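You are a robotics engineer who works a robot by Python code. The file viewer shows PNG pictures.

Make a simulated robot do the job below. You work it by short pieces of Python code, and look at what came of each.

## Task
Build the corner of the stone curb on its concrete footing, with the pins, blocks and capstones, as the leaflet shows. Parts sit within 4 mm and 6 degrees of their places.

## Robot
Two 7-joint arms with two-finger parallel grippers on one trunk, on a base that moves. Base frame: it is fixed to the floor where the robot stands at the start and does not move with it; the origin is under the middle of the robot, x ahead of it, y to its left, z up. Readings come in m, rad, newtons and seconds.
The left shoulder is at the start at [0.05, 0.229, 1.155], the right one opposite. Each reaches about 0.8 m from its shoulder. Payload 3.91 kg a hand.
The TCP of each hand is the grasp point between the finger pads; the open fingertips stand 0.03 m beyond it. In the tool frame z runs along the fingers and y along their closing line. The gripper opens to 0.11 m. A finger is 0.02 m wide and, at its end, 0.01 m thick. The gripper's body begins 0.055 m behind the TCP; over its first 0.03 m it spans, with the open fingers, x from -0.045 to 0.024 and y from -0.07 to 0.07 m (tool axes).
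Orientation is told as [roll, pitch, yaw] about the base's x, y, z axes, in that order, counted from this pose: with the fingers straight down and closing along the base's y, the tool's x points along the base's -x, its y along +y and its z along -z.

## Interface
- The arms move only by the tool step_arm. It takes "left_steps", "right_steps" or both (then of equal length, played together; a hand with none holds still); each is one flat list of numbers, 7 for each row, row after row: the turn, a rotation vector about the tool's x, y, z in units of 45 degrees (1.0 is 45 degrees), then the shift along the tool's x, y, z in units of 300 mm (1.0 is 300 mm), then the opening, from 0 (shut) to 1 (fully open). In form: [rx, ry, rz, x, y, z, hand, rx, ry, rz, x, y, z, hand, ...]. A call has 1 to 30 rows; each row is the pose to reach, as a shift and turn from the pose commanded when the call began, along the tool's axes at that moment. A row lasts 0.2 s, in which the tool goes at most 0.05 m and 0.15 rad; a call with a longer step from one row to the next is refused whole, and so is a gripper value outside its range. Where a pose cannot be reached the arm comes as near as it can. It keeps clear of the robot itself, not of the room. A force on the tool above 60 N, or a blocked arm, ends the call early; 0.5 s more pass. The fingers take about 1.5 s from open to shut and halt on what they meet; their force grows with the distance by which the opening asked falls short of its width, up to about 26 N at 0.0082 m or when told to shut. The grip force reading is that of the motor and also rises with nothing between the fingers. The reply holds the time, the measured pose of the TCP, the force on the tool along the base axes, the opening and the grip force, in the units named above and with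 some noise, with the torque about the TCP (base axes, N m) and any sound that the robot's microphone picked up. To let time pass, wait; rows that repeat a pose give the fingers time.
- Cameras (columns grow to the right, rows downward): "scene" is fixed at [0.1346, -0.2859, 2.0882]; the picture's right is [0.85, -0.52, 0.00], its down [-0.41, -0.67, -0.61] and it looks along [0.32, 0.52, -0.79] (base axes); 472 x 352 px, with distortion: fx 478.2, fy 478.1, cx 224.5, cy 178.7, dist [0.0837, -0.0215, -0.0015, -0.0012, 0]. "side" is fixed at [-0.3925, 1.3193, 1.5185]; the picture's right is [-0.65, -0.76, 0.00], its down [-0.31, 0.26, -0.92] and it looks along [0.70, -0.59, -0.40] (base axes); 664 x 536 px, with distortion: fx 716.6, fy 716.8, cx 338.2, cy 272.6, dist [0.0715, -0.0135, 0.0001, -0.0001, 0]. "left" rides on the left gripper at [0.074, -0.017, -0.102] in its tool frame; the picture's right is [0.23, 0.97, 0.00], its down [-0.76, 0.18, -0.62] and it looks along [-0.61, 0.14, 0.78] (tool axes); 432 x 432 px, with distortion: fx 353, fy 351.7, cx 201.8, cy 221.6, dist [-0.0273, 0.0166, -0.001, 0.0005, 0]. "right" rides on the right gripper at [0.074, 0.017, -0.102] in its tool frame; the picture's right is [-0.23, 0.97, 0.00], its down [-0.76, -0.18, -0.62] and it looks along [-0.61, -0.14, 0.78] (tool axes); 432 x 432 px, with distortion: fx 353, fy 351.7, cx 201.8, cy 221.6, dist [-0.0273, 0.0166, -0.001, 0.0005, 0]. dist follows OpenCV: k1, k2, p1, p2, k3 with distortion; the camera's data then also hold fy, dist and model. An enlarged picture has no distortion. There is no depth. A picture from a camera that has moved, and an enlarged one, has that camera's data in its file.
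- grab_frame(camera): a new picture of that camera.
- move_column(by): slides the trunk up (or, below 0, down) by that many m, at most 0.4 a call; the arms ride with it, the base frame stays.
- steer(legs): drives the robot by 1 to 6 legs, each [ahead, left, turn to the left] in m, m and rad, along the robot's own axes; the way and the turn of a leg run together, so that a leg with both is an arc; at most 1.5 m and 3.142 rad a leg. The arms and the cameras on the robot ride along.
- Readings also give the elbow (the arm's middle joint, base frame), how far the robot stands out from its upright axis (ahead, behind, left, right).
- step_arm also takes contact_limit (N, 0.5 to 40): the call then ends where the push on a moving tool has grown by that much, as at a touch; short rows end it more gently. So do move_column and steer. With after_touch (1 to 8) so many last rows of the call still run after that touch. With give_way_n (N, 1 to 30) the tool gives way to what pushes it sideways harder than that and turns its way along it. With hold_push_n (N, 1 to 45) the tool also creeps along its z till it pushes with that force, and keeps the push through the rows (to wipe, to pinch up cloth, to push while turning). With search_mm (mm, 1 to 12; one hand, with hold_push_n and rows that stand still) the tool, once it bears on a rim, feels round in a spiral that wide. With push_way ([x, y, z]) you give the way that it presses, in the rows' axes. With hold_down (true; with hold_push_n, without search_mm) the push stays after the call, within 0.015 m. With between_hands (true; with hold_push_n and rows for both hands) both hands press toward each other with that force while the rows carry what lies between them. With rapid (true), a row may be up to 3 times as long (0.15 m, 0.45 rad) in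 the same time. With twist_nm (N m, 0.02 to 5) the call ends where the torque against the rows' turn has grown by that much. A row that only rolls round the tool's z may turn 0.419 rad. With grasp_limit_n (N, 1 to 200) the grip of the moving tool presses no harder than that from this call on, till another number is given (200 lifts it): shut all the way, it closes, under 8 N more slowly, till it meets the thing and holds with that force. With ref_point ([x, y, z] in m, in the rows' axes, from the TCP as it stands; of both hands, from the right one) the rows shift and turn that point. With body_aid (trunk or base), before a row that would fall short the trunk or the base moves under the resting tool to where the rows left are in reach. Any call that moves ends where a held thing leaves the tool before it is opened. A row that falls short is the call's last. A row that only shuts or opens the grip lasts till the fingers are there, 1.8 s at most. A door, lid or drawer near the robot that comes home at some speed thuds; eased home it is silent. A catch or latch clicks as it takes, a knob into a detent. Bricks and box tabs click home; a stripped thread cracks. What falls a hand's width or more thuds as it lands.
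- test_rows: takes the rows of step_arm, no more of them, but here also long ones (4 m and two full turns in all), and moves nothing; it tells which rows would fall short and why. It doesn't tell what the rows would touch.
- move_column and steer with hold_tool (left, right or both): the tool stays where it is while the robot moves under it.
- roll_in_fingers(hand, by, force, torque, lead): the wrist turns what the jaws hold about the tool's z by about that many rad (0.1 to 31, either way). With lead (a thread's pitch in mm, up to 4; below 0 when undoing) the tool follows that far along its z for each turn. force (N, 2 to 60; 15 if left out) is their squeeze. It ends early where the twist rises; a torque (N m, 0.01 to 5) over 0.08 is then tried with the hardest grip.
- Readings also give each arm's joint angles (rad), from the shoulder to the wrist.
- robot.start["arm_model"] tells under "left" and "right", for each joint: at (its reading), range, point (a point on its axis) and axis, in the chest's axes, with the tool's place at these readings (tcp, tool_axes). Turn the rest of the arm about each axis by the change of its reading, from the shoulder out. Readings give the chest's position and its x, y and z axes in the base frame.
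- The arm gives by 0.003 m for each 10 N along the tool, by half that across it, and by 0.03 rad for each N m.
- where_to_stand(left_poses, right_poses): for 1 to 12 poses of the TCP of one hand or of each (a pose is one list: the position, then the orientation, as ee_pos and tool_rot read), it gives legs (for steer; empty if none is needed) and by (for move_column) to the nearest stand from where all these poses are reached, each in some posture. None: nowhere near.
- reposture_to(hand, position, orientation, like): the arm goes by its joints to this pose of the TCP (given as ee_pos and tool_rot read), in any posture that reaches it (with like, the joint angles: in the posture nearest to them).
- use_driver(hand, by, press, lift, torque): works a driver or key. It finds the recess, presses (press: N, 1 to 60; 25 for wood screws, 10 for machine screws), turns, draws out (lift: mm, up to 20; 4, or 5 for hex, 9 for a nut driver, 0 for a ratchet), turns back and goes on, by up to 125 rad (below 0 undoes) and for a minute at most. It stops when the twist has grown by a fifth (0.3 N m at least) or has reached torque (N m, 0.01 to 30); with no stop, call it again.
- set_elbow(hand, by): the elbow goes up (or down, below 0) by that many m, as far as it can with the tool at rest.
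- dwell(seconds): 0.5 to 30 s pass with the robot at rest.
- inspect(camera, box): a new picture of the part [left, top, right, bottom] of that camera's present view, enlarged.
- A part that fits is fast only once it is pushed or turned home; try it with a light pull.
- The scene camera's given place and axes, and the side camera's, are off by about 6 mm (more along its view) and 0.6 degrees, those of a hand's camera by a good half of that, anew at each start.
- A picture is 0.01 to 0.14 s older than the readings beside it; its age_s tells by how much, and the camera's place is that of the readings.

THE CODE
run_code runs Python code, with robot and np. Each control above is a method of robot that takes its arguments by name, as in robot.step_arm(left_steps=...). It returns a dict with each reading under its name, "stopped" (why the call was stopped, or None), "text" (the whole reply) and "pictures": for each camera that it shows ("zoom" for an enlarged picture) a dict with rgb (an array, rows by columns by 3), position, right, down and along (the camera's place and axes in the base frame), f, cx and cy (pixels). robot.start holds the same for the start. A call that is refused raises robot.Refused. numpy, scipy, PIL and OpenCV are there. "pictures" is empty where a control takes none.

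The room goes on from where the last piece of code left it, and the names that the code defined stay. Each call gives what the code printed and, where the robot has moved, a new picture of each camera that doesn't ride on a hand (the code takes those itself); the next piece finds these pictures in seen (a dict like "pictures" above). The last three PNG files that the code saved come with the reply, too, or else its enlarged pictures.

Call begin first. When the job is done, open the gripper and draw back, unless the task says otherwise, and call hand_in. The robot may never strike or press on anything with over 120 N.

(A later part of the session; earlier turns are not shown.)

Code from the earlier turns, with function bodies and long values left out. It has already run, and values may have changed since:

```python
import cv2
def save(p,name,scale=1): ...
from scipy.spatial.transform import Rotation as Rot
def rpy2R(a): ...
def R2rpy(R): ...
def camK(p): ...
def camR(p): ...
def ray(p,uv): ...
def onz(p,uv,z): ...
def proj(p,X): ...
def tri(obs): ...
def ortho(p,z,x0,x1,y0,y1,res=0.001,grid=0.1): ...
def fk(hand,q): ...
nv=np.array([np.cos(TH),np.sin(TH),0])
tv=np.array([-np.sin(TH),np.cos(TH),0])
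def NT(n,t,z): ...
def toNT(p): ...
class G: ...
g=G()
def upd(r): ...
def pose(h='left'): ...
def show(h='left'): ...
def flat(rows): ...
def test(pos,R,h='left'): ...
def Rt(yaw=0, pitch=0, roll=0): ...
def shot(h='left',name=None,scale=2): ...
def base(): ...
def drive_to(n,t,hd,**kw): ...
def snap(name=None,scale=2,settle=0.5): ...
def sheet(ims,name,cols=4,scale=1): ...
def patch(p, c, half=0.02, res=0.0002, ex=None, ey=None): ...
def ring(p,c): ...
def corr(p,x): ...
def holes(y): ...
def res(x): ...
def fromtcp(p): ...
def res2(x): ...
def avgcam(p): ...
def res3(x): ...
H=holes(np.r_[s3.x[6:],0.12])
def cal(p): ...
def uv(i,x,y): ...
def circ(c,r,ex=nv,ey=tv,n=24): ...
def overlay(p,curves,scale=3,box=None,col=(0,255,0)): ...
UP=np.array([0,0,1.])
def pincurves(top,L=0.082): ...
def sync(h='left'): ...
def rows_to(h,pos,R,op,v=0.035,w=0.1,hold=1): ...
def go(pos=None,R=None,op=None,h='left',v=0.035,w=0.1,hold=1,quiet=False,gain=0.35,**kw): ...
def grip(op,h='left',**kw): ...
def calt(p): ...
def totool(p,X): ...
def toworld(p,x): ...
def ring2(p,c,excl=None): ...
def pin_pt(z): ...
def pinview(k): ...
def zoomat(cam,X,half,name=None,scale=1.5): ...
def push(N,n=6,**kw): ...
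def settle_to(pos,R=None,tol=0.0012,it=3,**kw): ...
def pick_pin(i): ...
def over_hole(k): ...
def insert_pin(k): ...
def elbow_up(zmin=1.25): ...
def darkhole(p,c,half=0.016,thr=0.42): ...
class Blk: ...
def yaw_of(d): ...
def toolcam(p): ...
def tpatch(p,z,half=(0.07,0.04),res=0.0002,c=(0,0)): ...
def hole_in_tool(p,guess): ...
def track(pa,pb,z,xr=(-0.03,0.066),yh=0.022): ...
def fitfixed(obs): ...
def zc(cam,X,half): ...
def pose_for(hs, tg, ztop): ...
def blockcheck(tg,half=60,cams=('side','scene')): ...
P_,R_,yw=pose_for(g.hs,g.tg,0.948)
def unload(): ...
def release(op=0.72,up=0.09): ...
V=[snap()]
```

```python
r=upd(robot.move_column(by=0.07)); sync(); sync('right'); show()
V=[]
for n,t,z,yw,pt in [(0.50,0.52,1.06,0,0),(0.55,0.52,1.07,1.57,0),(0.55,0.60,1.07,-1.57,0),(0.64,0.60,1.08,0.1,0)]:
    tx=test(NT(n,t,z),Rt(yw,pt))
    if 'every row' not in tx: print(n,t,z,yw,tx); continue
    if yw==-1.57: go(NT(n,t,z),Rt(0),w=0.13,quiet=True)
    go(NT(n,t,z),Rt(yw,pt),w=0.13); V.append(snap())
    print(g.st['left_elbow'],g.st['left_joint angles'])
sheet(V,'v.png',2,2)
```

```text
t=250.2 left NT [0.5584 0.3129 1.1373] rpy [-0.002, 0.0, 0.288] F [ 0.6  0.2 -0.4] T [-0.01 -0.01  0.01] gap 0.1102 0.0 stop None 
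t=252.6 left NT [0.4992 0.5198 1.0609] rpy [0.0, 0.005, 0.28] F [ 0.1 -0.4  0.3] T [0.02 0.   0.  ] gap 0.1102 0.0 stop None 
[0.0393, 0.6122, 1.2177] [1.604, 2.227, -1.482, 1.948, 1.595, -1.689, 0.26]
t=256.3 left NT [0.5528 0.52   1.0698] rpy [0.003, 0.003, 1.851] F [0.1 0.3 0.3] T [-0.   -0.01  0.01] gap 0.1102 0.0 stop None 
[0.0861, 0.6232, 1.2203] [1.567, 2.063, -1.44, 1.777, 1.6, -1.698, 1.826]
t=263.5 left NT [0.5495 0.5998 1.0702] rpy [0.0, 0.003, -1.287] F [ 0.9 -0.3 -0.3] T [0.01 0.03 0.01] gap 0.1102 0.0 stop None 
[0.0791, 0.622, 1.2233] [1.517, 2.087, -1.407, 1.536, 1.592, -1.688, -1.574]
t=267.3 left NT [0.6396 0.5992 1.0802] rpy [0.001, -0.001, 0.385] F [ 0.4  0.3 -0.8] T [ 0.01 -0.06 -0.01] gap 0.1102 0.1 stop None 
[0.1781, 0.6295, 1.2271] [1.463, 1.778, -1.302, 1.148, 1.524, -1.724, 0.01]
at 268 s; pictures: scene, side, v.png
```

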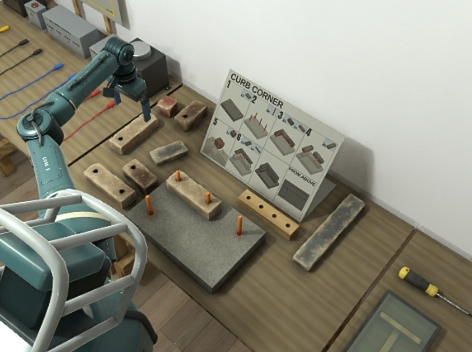

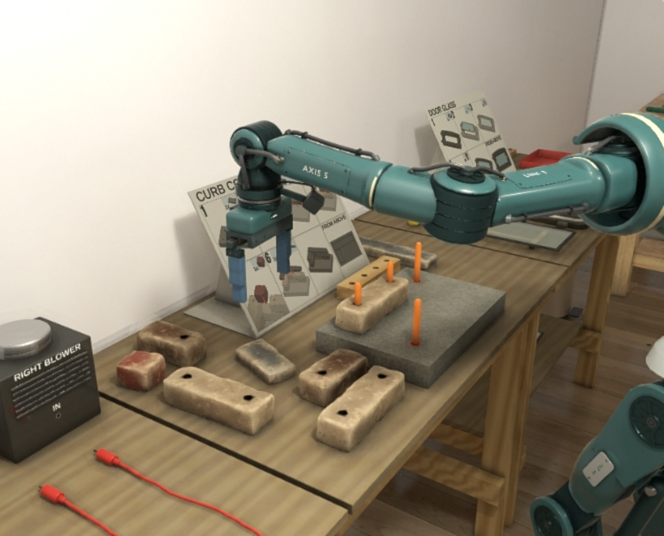

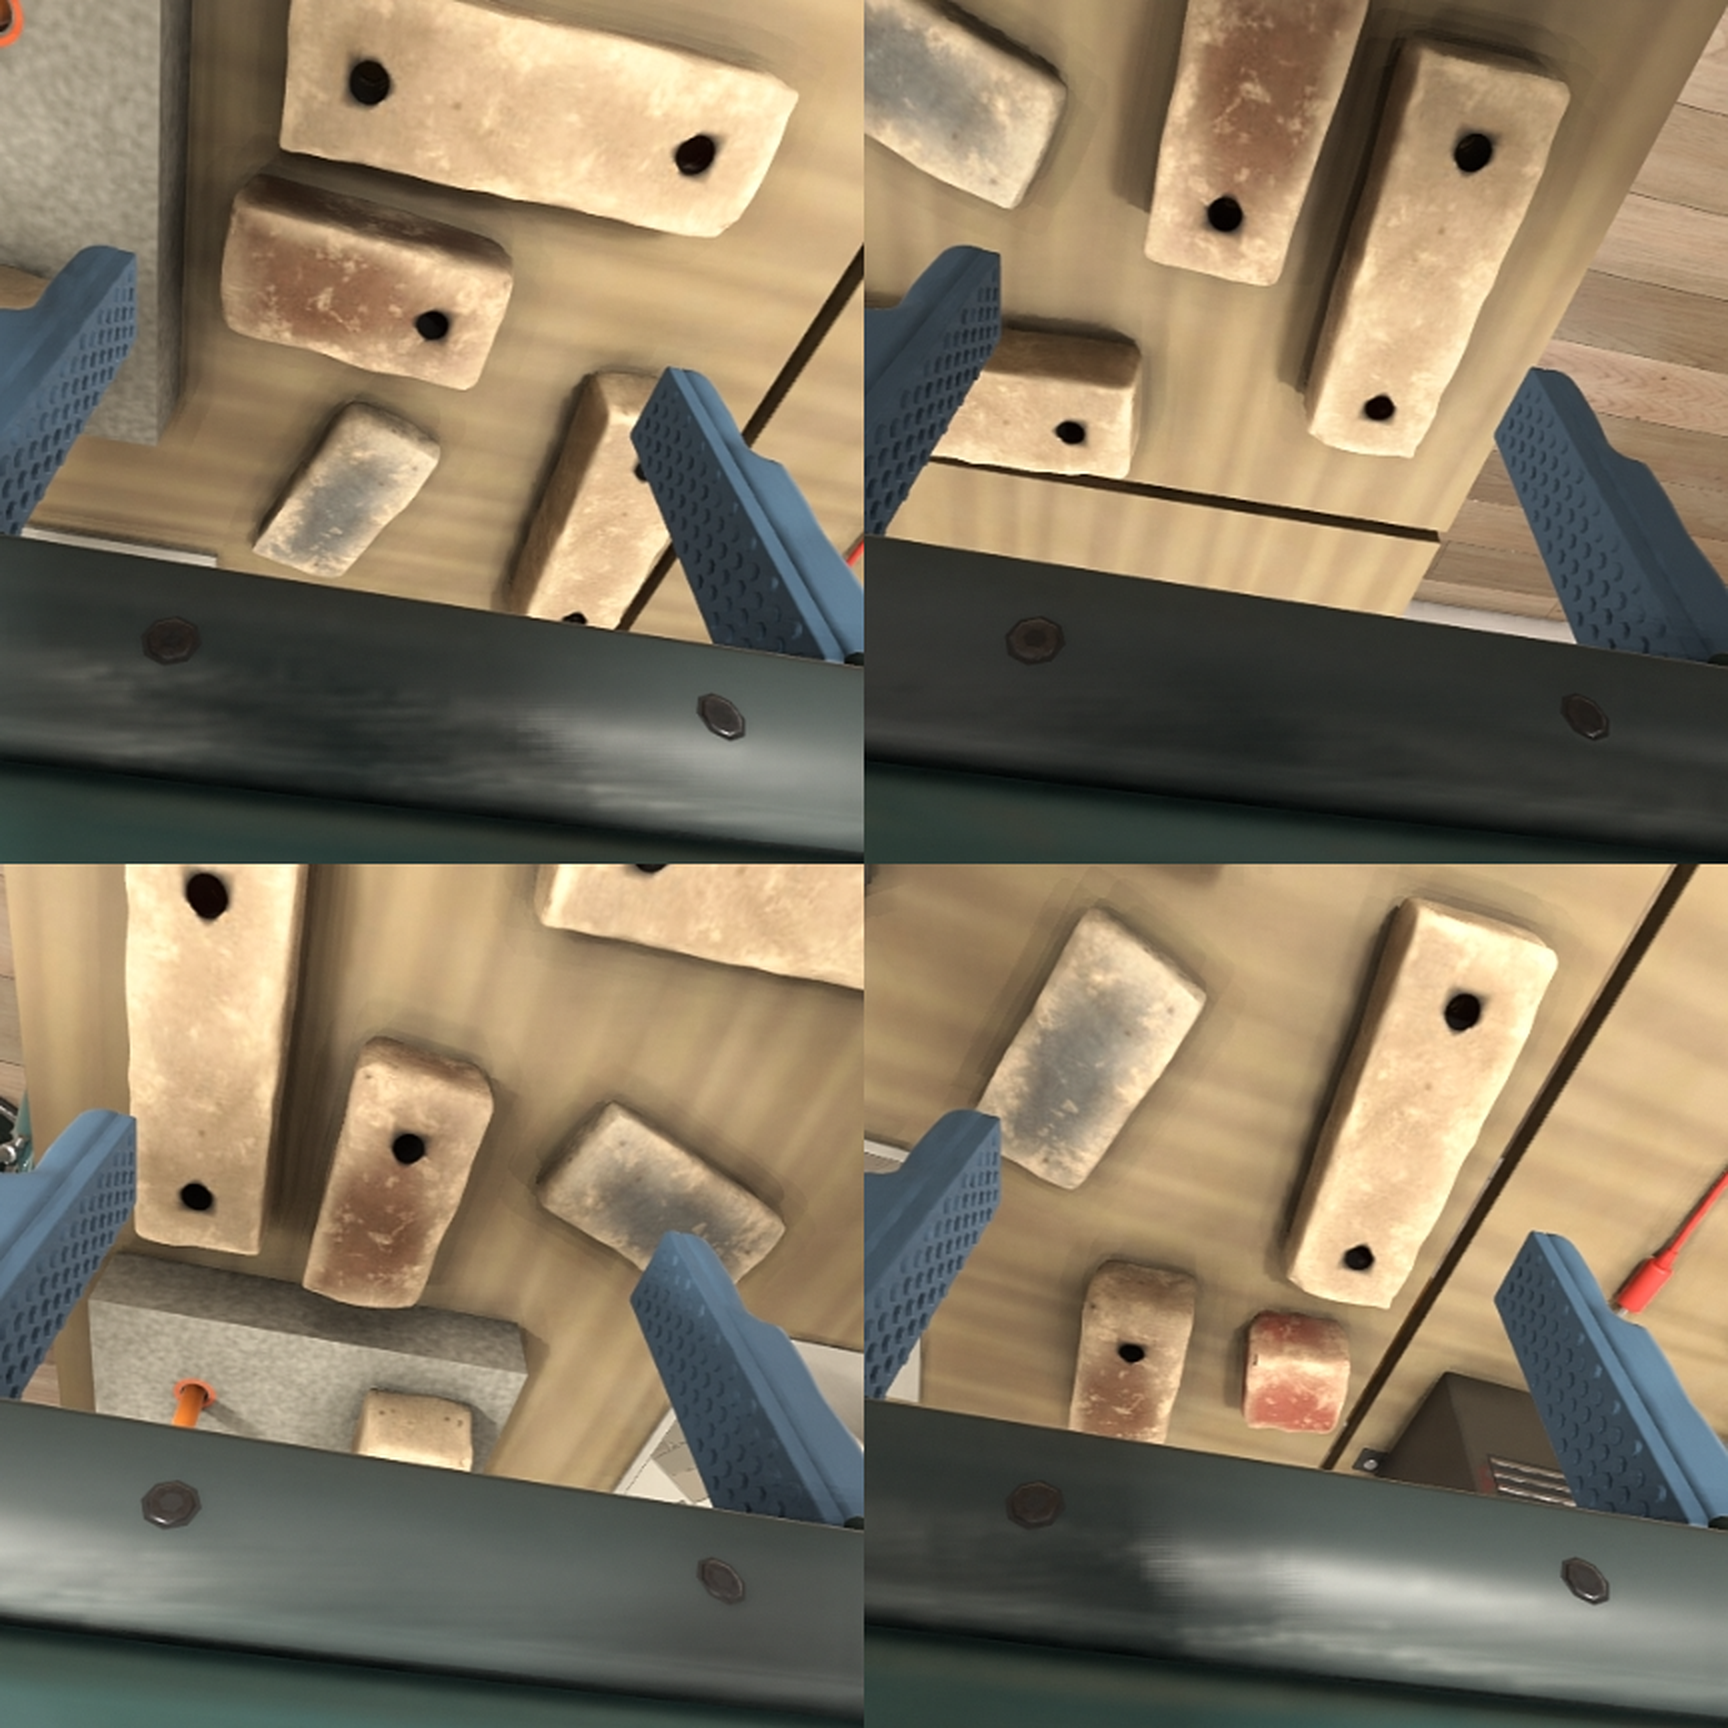

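```python
SV=[cal(p) for p in V]
def px(i,x,y): return (np.array([x-864*(i%2),y-864*(i//2)])+0.5)/2-0.5
def findhole(views,guess):
    ob=[];Xs=[]
    for p in views:
        X,r_=darkhole(p,guess,thr=0.3); ob.append((p,proj(p,X))); Xs.append(X)
    if len(ob)>1:
        X,e=tri(ob); print('  tri',toNT(X),np.round(e,1).tolist(),end='')
    m=np.mean(Xs,0); print(' plane',toNT(m),np.std(Xs,0)[:2]*1000); return m
ZT=0.8955
S1h=findhole(SV[:3],onz(SV[0],px(0,431,325),ZT))
L1=[findhole(SV[:3],onz(SV[0],px(0,369,82),ZT)),findhole(SV[:3],onz(SV[0],px(0,695,154),ZT))]
L2=[findhole([SV[1],SV[3]],onz(SV[3],px(3,1462,1011),ZT)),findhole([SV[3]],onz(SV[3],px(3,1357,1257),ZT))]
S2h=findhole([SV[3]],onz(SV[3],px(3,1130,1352),ZT))
def gpatch(p,c,half,res=0.0003,yaw=0,step=0.01,rect=None,marks=()):
    ex=Rot.from_euler('z',yaw).apply(nv); ey=Rot.from_euler('z',yaw).apply(tv)
    im,Pw=patch(p,c,half,res,ex,ey); im=im.copy(); hx,hy=(half,half) if np.isscalar(half) else half
    def ij(a,b): return (int(round((hy-b)/res)),int(round((hx-a)/res)))
    if step:
        for a in np.arange(-int(hx/step+1e-6),int(hx/step+1e-6)+1)*step:
            for b in np.arange(-int(hy/step+1e-6),int(hy/step+1e-6)+1)*step:
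                cv2.circle(im,ij(a,b),1 if (abs(a)+abs(b))>1e-6 else 3,(0,255,255),-1)
    for rc in (rect or []):
        a0,a1,b0,b1=rc; cv2.rectangle(im,ij(a1,b1),ij(a0,b0),(0,255,0),1)
    for X in marks: cv2.circle(im,ij((X-c)@ex,(X-c)@ey),int(0.007/res),(0,255,0),1)
    return im
cS=S1h-0.03*tv
sheet([gpatch(p,cS,(0.08,0.08),0.00025,yaw=np.pi/2,rect=[(-0.058,0.058,-0.028,0.028)]) for p in SV[:3]],'v.png',3)
```

```text
tri [0.5638 0.5469 0.8952] [[0.1, 0.1], [0.3, -0.1], [0.2, -0.0]] plane [0.5637 0.5469 0.8955] [0.1829 0.1183]
  tri [0.4774 0.5022 0.8954] [[0.4, 0.0], [0.1, -0.2], [0.0, 0.1]] plane [0.4774 0.5023 0.8955] [0.0572 0.1858]
  tri [0.4742 0.6229 0.8958] [[-0.2, 0.3], [0.3, -0.0], [0.1, -0.3]] plane [0.4741 0.6229 0.8955] [0.1335 0.22  ]
  tri [0.6172 0.6704 0.8961] [[0.2, 0.0], [-0.1, 0.3]] plane [0.6173 0.6707 0.8955] [0.155  0.2089]
 plane [0.7374 0.6785 0.8955] [0. 0.]
 plane [0.8353 0.5858 0.8955] [0. 0.]
at 268 s; pictures: v.png
```

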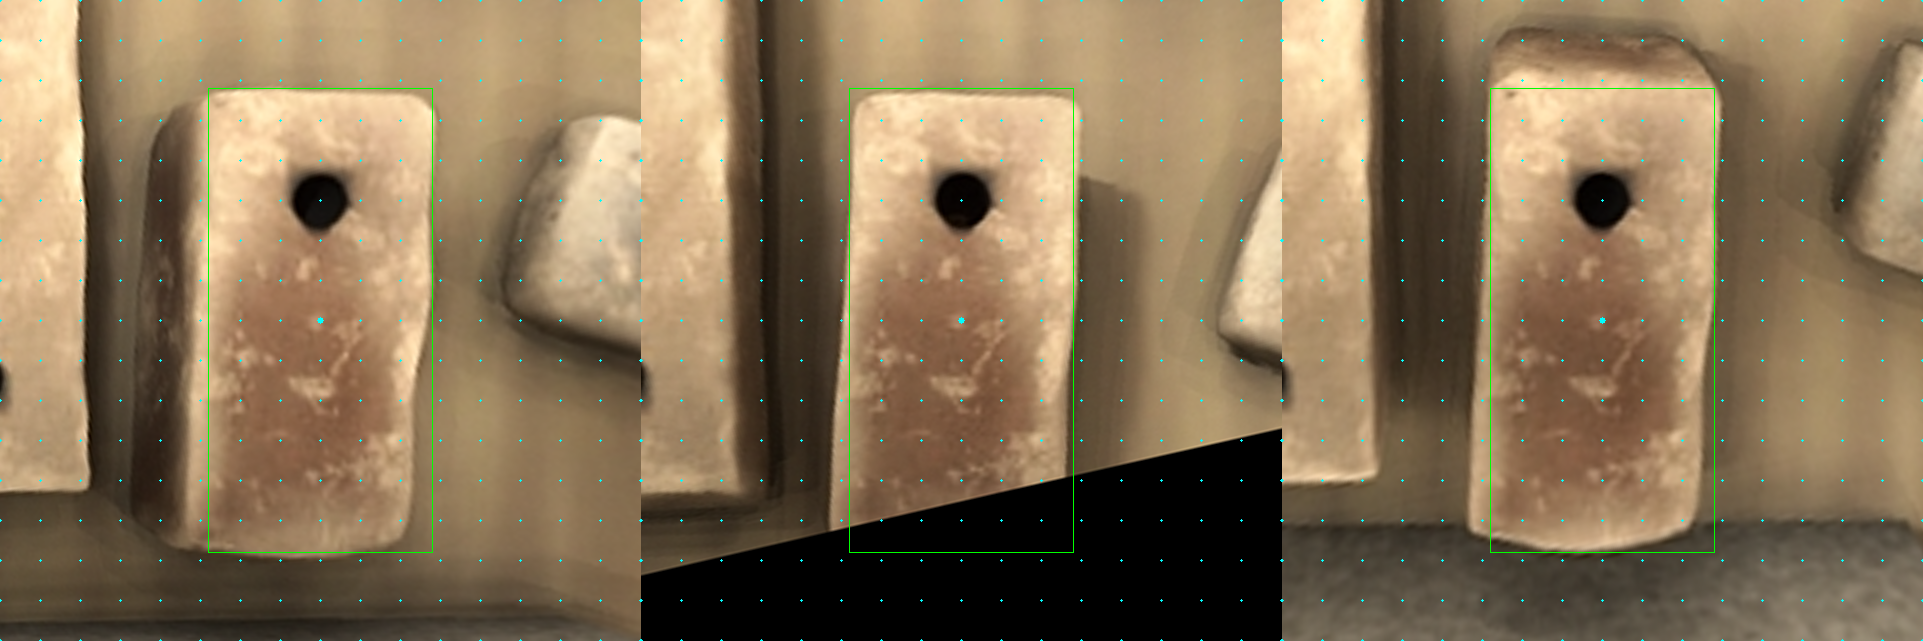

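```python
def dirv(yw): return np.cos(yw)*nv+np.sin(yw)*tv
ywS=1.52; S1c=S1h-0.03*dirv(ywS); gp=np.r_[S1c[:2],0.8965]
go(gp+0.14*UP,Rt(ywS),op=0.63,w=0.13)
go(gp+0.045*UP,Rt(ywS),v=0.02); settle_to(gp+0.045*UP,Rt(ywS))
a=snap()
def fingers(p,gap,z=0.03,th=0.016):
    out=[]
    for s_ in (1,-1):
        out.append(toworld(p,[[0.01,s_*gap/2,z],[-0.01,s_*gap/2,z],[-0.01,s_*(gap/2+th),z],[0.01,s_*(gap/2+th),z],[0.01,s_*gap/2,z]]))
    return out
save(overlay(cal(a),[circ(S1h,0.007)]+fingers(a,0.069,0.045),2),'c.png')
save(gpatch(cal(a),S1c,(0.07,0.07),0.0002,yaw=ywS,rect=[(-0.058,0.058,-0.028,0.028)],marks=[S1h]),'v.png')
```

```text
t=270.9 left NT [0.5614 0.5148 1.0371] rpy [-0.006, -0.004, 1.804] F [-0.4  0.9  0. ] T [0.01 0.01 0.02] gap 0.07 0.0 stop None 
t=272.7 left NT [0.5635 0.5178 0.9398] rpy [-0.006, -0.004, 1.802] F [-0.2  1.3 -0.4] T [ 0.03  0.01 -0.01] gap 0.07 0.0 stop None 
t=274.3 left NT [0.5634 0.5152 0.9427] rpy [0.001, 0.004, 1.802] F [-0.1 -0.2 -1.1] T [-0.01  0.02  0.04] gap 0.07 0.1 stop None
at 275 s; pictures: scene, side, c.png, v.png
```

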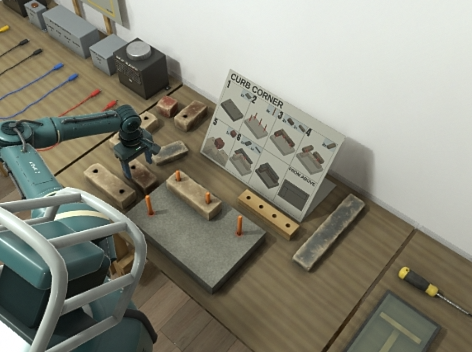

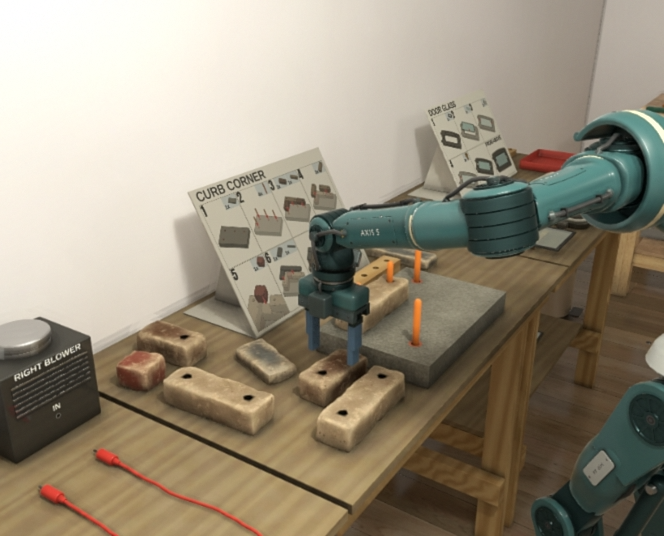

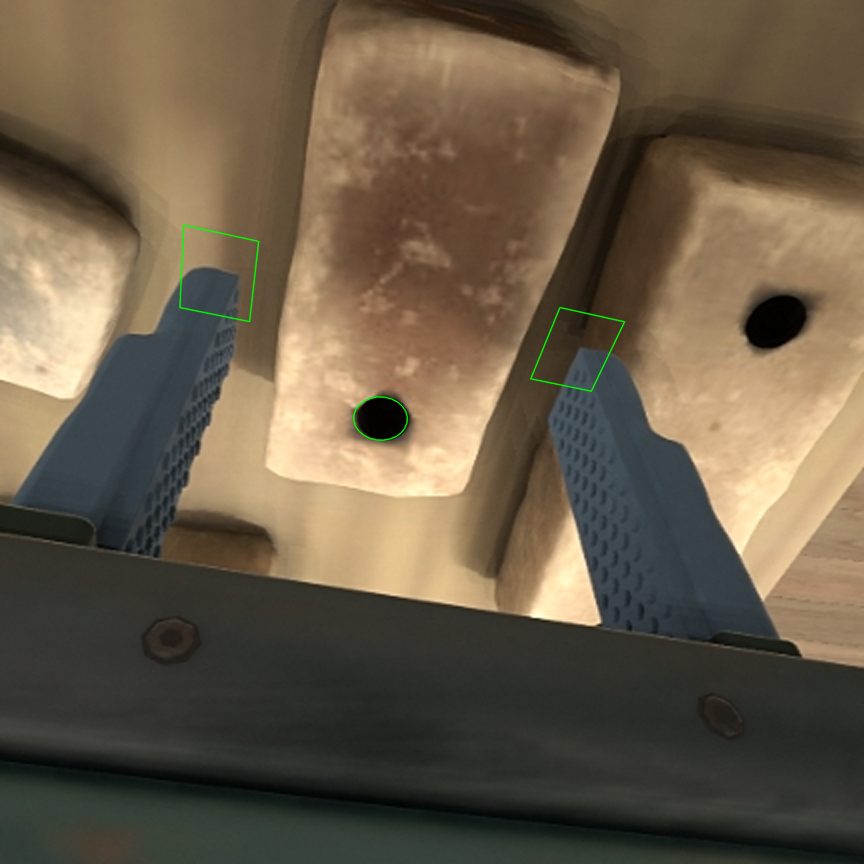

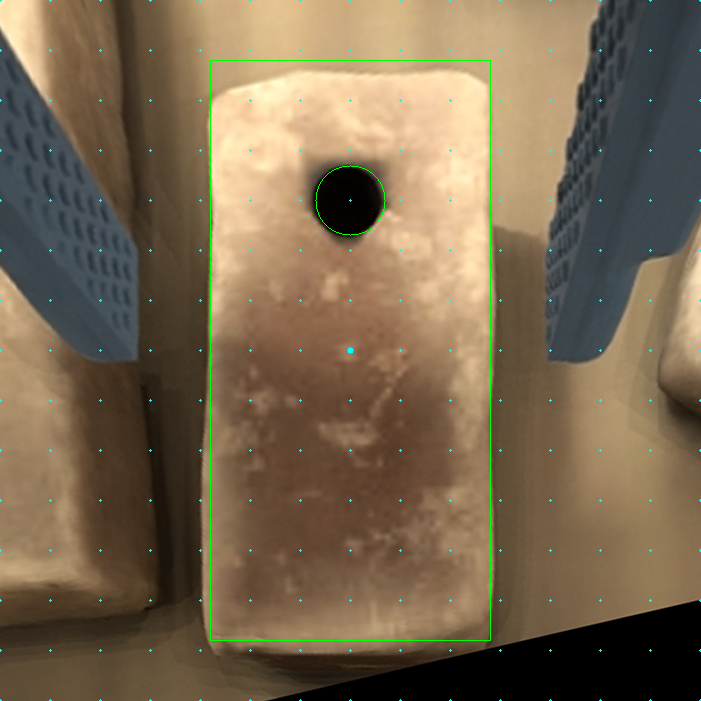

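```python
def grab(gp,R):
    go(gp,R,v=0.005,contact_limit=5); assert not g.st['stopped']
    settle_to(gp,R,it=2)
    a=snap()
    grip(0); b=snap(); show()
    go(g.cmd['left'][0]+0.02*UP,v=0.005,gain=0)
    c=snap(settle=1.0); show(); print(g.st['left_mean force'])
    sheet([a,b,c],'v.png',3,1.5)
    return a,b,c
a,b,c=grab(gp,Rt(ywS))
hs=[totool(a,S1h),totool(a,S1h-0.08*dirv(ywS))]; print(hs)
for p in (a,b,c): print(hole_in_tool(p,hs[0]))
f,cc,ang=track(a,c,hs[0][2],xr=(-0.04,0.05)); print(cc,ang,f(hs[0]),f(hs[1]))
```

```text
t=277.7 left NT [0.5613 0.5164 0.8962] rpy [0.001, 0.004, 1.802] F [ 0.1 -0.   0.5] T [0.02 0.03 0.04] gap 0.07 0.1 stop None 
t=277.7 left NT [0.5613 0.5164 0.8962] rpy [0.001, 0.004, 1.802] F [ 0.1 -0.   0.5] T [0.02 0.03 0.04] gap 0.07 0.1 stop None 
t=278.9 left NT [0.5608 0.5165 0.8961] rpy [0.003, 0.004, 1.802] F [-1.4  1.7 -0.2] T [-0.01 -0.1  -0.03] gap 0.0583 25.8 stop None 
t=279.4 left NT [0.5608 0.5165 0.8961] rpy [0.003, 0.004, 1.802] F [-2.2  3.   0.3] T [-0.13 -0.   -0.06] gap 0.0583 25.8 stop None 
t=281.1 left NT [0.5628 0.5167 0.9171] rpy [0.003, 0.004, 1.802] F [ 0.1 -0.8 -5.9] T [ 0.02 -0.04  0.01] gap 0.0583 26.3 stop None 
t=282.1 left NT [0.5627 0.5167 0.9169] rpy [0.003, 0.004, 1.802] F [ 0.4 -0.2 -6.5] T [ 0.04 -0.01  0.01] gap 0.0583 25.9 stop None 
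[-0.16, 0.0, -6.77]
[array([-0.0305, -0.0008,  0.0006]), array([ 0.0495, -0.0009,  0.0009])]
(array([-0.0302,  0.0011,  0.0006]), np.float64(0.007011419572661412))
(array([-0.0302,  0.0001,  0.0006]), np.float64(0.006981393047165763))
(array([-0.0302,  0.0001,  0.0006]), np.float64(0.00695643979995296))
0.9799419259702391 0.0007837656 [-0.0305 -0.0017  0.0006] [ 0.0495 -0.0017  0.0009]
at 282 s; pictures: scene, side, v.png
```

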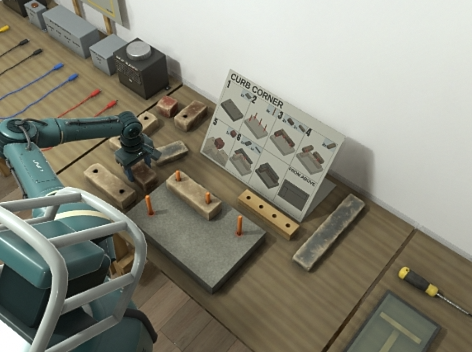

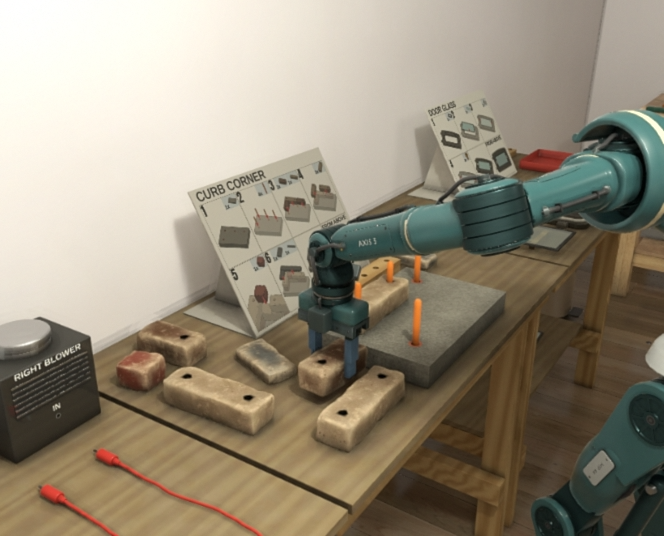

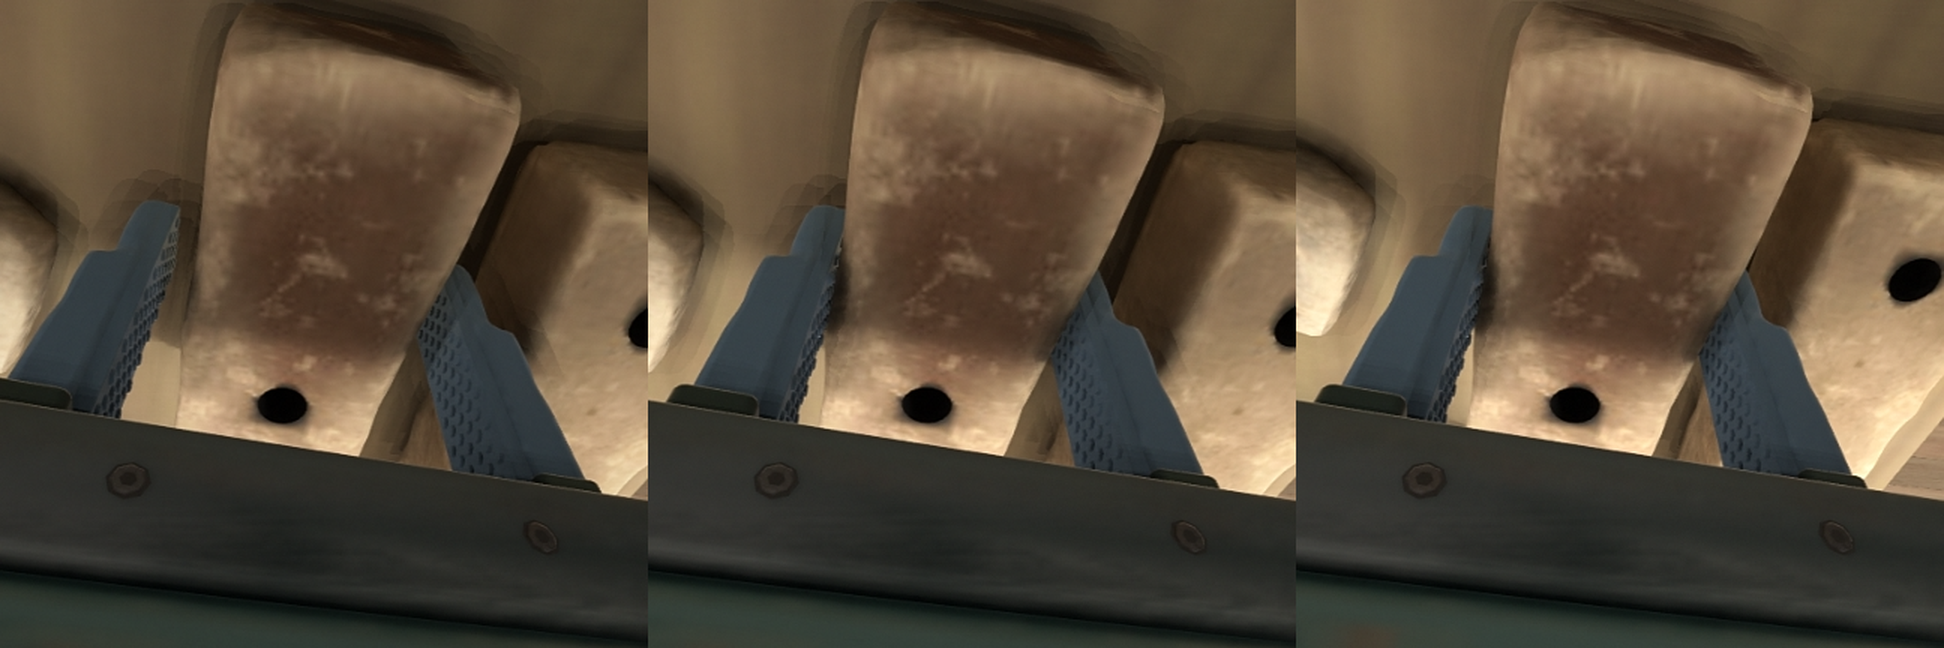

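```python
g.hs=[np.array([-0.0302,0.0001,0.0006]),np.array([0.0898,0.0001,0.0006])]
g.tg=[H['C']-0.0005*tv,H['B']-0.0005*tv]
c0=g.cmd['left'][0]
go(np.r_[c0[:2],1.075],v=0.02)
P_,R_,yw=pose_for(g.hs,g.tg,1.075); print(toNT(P_),yw)
go((g.cmd['left'][0]+P_)/2,Rt(0),v=0.02,w=0.08)
print(test(P_,R_))
go(P_,R_,v=0.02,w=0.08)
print(g.st['left_elbow'],g.st['left_joint angles'])
P_,R_,yw=pose_for(g.hs,g.tg,1.036)
go(P_,R_,v=0.01,contact_limit=5); settle_to(P_,R_)
p=blockcheck(g.tg)
```

```text
t=284.4 left NT [0.5622 0.517  1.0749] rpy [0.003, 0.004, 1.802] F [ 0.9 -0.6 -6.3] T [ 0.05 -0.02 -0.01] gap 0.0583 26.1 stop None 
[0.6045 0.1676 1.0756] -1.5629014835187425
t=289.3 left NT [0.5838 0.3418 1.0749] rpy [-0.001, 0.003, 0.281] F [ 0.1 -0.  -6.9] T [-0.02 -0.03  0.03] gap 0.0583 26.2 stop None 
every row is in reach
t=294.1 left NT [0.6055 0.1659 1.0746] rpy [0.001, -0.003, -1.274] F [ 0.3 -0.2 -6.9] T [-0.02 -0.02 -0.02] gap 0.0583 26.0 stop None 
[0.3449, 0.5547, 1.206] [1.415, 1.175, -1.234, 1.859, 1.566, -1.77, -0.342]
t=296.9 left NT [0.6066 0.167  1.0381] rpy [-0.003, 0.003, -1.279] F [ 0.3  0.7 -6.7] T [-0.03  0.01 -0.04] gap 0.0583 25.9 stop None 
t=299.0 left NT [0.6036 0.1678 1.038 ] rpy [-0.004, 0.003, -1.281] F [-1.3 -0.2 -6.5] T [ 0.    0.01 -0.02] gap 0.0583 26.1 stop None 
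near hole in tool [-0.0307  0.0003  0.0006] 0.007580699418361048
hole [0.6039 0.1375 1.0373] err mm [-0.9624  0.1354]
hole [0.603  0.2575 1.0377] err mm [-0.8306  0.1359]
at 300 s; pictures: scene, side, z0.png, z1.png, c.png
```

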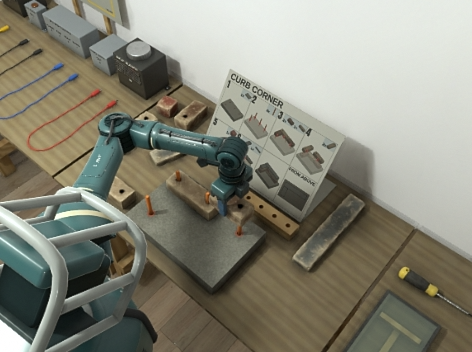

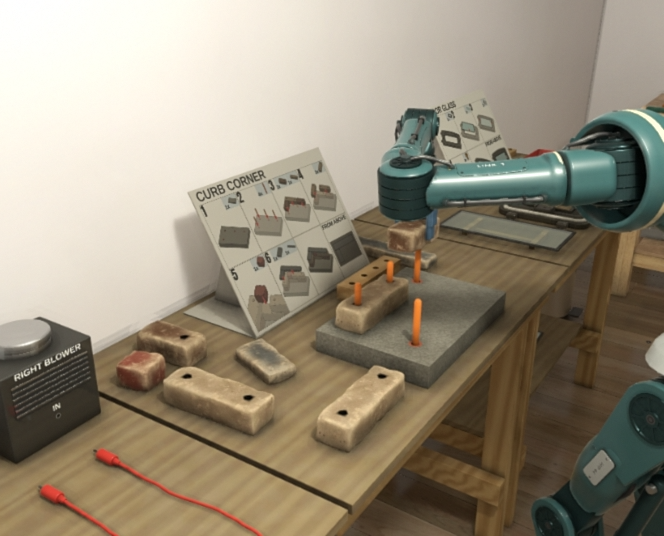

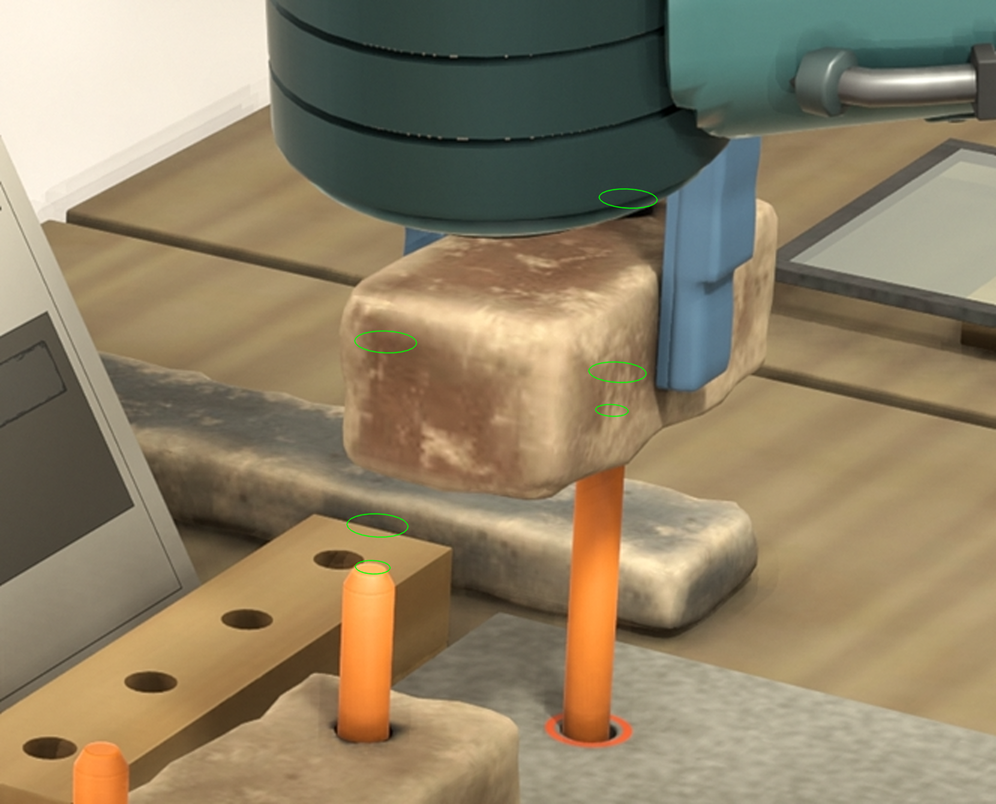

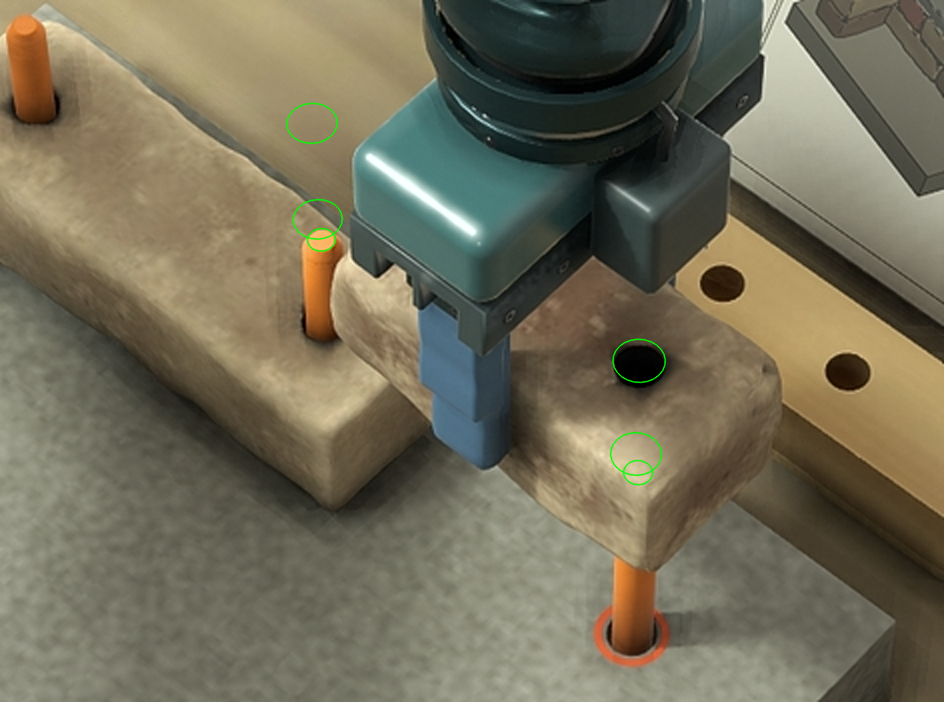

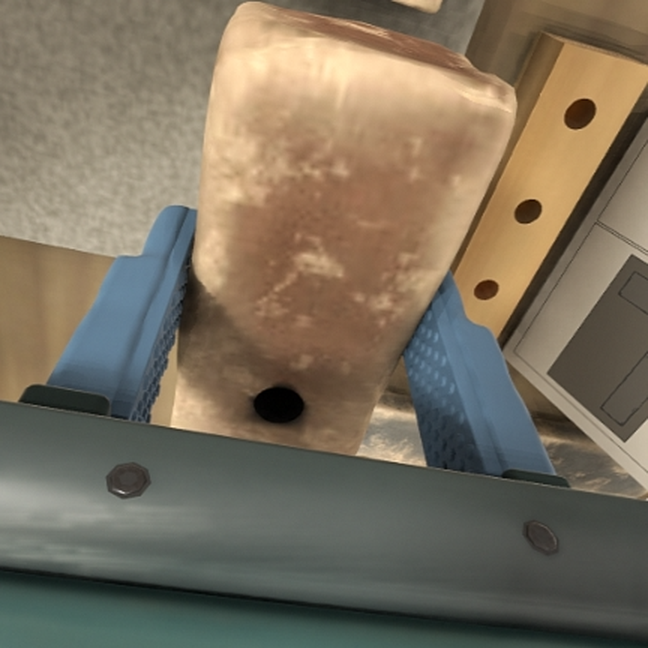

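```python
go(g.cmd['left'][0]+0.001*nv,gain=0)
go(g.cmd['left'][0]-0.025*UP,v=0.002,contact_limit=4,gain=0)
if not g.st['stopped']:
    P_,R_,yw=pose_for(g.hs,g.tg,0.988)
    go(P_,R_,v=0.004,contact_limit=4,gain=0.2); settle_to(P_,R_,tol=0.001,it=2)
p=blockcheck(g.tg,half=45)
```

```text
t=300.1 left NT [0.6039 0.1674 1.0375] rpy [-0.004, 0.003, -1.281] F [-0.   0.2 -7. ] T [-0.04  0.01 -0.01] gap 0.0583 25.9 stop None 
t=303.5 left NT [0.6053 0.1673 1.0122] rpy [-0.004, 0.003, -1.281] F [ 0.2  0.2 -7. ] T [-0.01  0.04  0.  ] gap 0.0583 25.7 stop None 
t=305.6 left NT [0.6054 0.1688 0.9899] rpy [-0.004, 0.003, -1.281] F [-0.4 -0.1 -6.1] T [ 0.01 -0.    0.  ] gap 0.0583 26.0 stop None 
t=307.0 left NT [0.6041 0.167  0.989 ] rpy [-0.004, 0.003, -1.281] F [ 0.4  0.3 -6. ] T [-0.04 -0.01 -0.02] gap 0.0583 25.7 stop None 
near hole in tool [-0.0308  0.0003  0.0006] 0.007712184612937556
hole [0.6045 0.1367 0.9885] err mm [-0.363  -0.6641]
hole [0.6036 0.2567 0.9889] err mm [-0.2311 -0.6637]
at 308 s; pictures: scene, side, z0.png, z1.png, c.png
```

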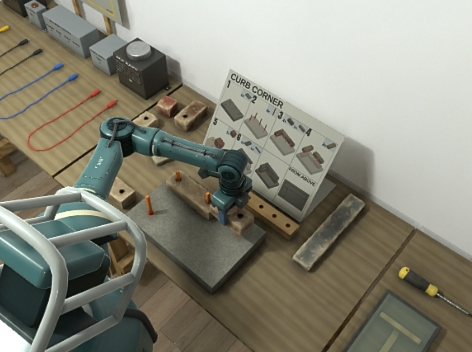

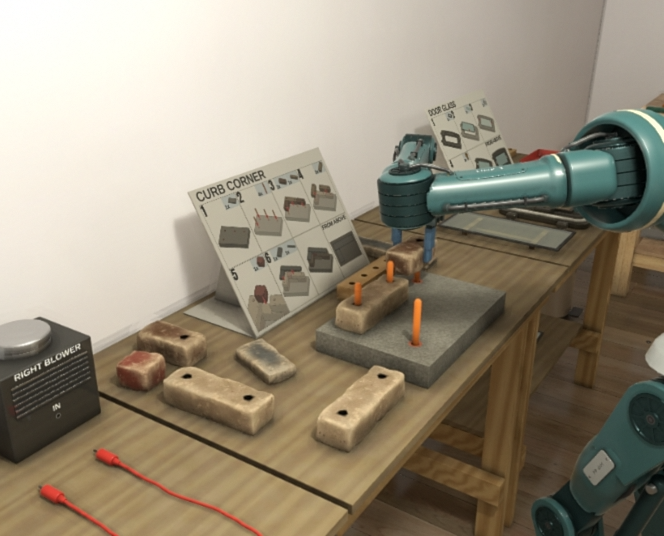

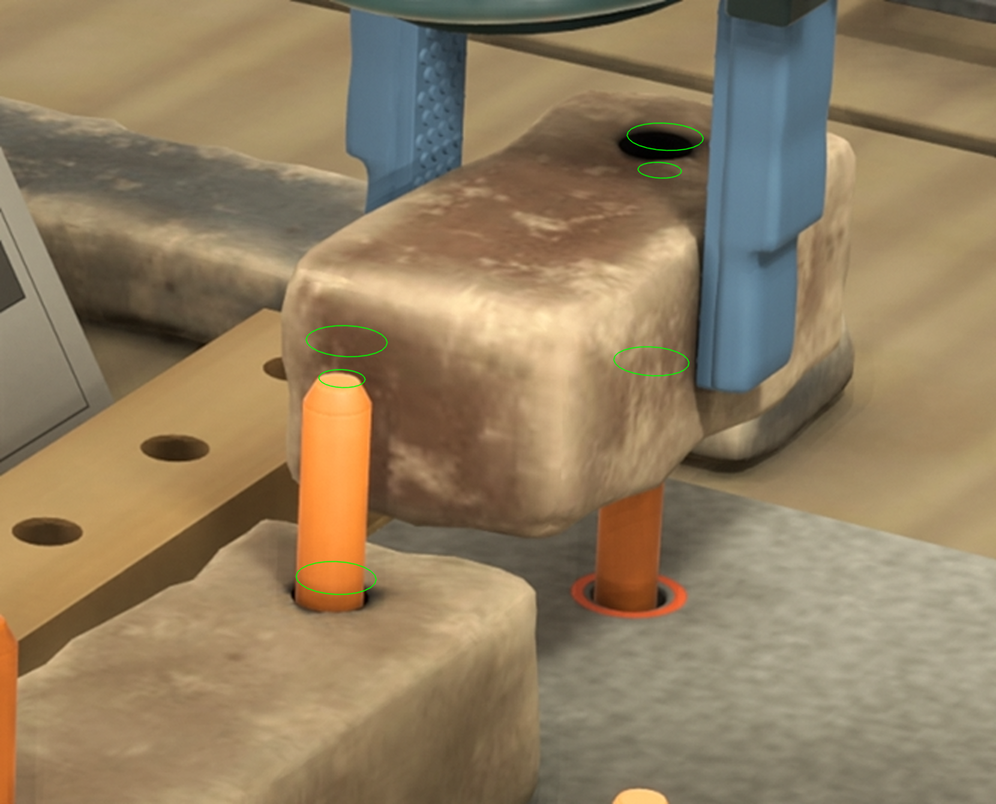

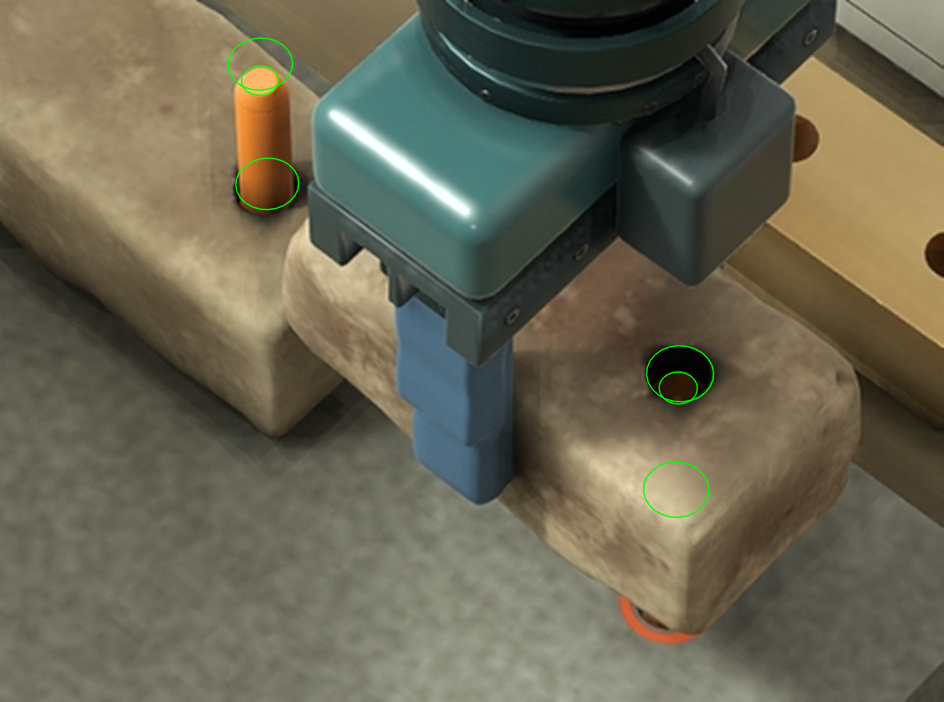

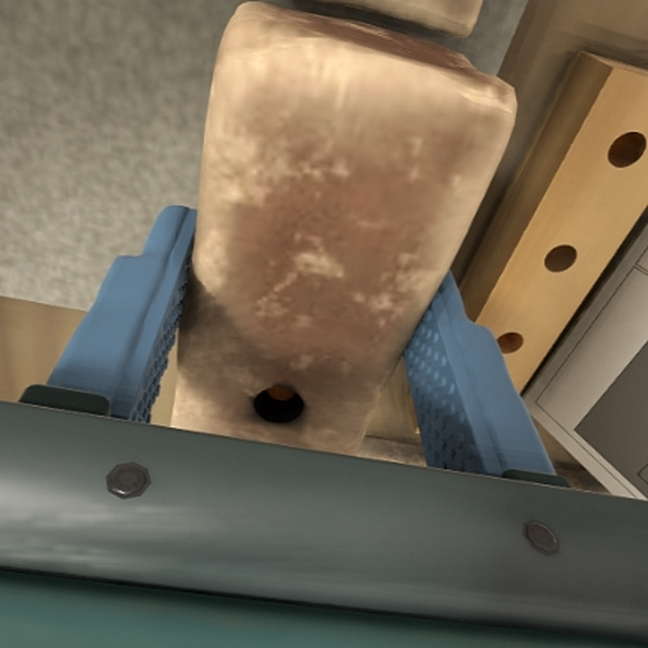

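```python
def setdown(ztop,cl=4):
    go(g.cmd['left'][0]-0.012*UP,v=0.002,contact_limit=cl,gain=0)
    if g.st['stopped']: return False
    P_,R_,yw=pose_for(g.hs,g.tg,ztop+0.006)
    go(P_,R_,v=0.004,contact_limit=cl,gain=0.2)
    if g.st['stopped']: return False
    settle_to(P_,R_,tol=0.001,it=2)
    go(g.cmd['left'][0]-0.012*UP,v=0.001,contact_limit=cl+1,gain=0)
    p0,R=pose()
    for h_,t_ in zip(g.hs,g.tg): print('top',(p0+R@h_)[2],'err',toNT(p0+R@h_-t_)[:2]*1000)
    return abs((p0+R@g.hs[0])[2]-ztop)<0.003
if setdown(0.940):
    unload(); release(0.72,0.11); grip(1.0)
    V=[snap()]
    go(NT(0.55,0.21,1.08),Rt(0),w=0.13); V.append(snap())
    save(gpatch(cal(V[1]),H['B']-0.03*tv+0.0435*UP,(0.06,0.13),0.0002,yaw=0.008,rect=[(-0.029,0.029,0.001,0.179),(-0.029,0.029,-0.119,-0.001)]),'v.png')
```

```text
t=309.7 left NT [0.6047 0.1673 0.9758] rpy [-0.004, 0.003, -1.281] F [ 0.2  0.4 -7.6] T [ 0.02  0.01 -0.03] gap 0.0583 25.5 stop None 
t=312.1 left NT [0.604  0.1681 0.9457] rpy [-0.004, 0.003, -1.281] F [-0.6 -0.7 -7.3] T [-0.03 -0.02  0.  ] gap 0.0583 25.8 stop None 
t=313.1 left NT [0.6039 0.1675 0.9479] rpy [-0.002, 0.003, -1.281] F [-0.5  0.6 -5.8] T [0.02 0.01 0.  ] gap 0.0583 25.7 stop None 
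  resync [-0.0004  0.0005  0.0078] [ 0.0034 -0.0011 -0.0001]
t=315.7 left NT [0.6043 0.1675 0.9419] rpy [0.002, 0.003, -1.28] F [-0.2  0.2 -4.9] T [-0.12 -0.01  0.02] gap 0.0583 25.7 stop stopped in row 10 (left hand): the force on the tool changed by as much as was asked; the commanded pose now lies on the row's line, as far along as the tool got 
top 0.9412096040348588 err [-0.1616 -0.0876]
top 0.941569603494859 err [-0.1498 -0.0881]
fz -5.63 0.9419
fz -3.2 0.9419
fz 2.07 0.9419
t=319.6 left NT [0.6041 0.1673 0.9419] rpy [0.002, 0.003, -1.282] F [ 0.3  0.9 -0.3] T [0.01 0.01 0.01] gap 0.0792 0.0 stop None 
t=325.1 left NT [0.6044 0.1673 1.049 ] rpy [0.002, 0.003, -1.282] F [ 1.  -0.3  0.3] T [-0.01 -0.04 -0.01] gap 0.0792 0.1 stop None 
t=326.1 left NT [0.6044 0.1674 1.0489] rpy [0.002, 0.003, -1.282] F [0.  0.7 0.5] T [-0.   -0.01  0.01] gap 0.1098 0.0 stop None 
t=329.9 left NT [0.5507 0.2104 1.0773] rpy [-0.003, -0.004, 0.284] F [-0.5 -0.1  0. ] T [-0.04  0.01 -0.03] gap 0.1098 0.1 stop None
at 330 s; pictures: scene, side, v.png
```

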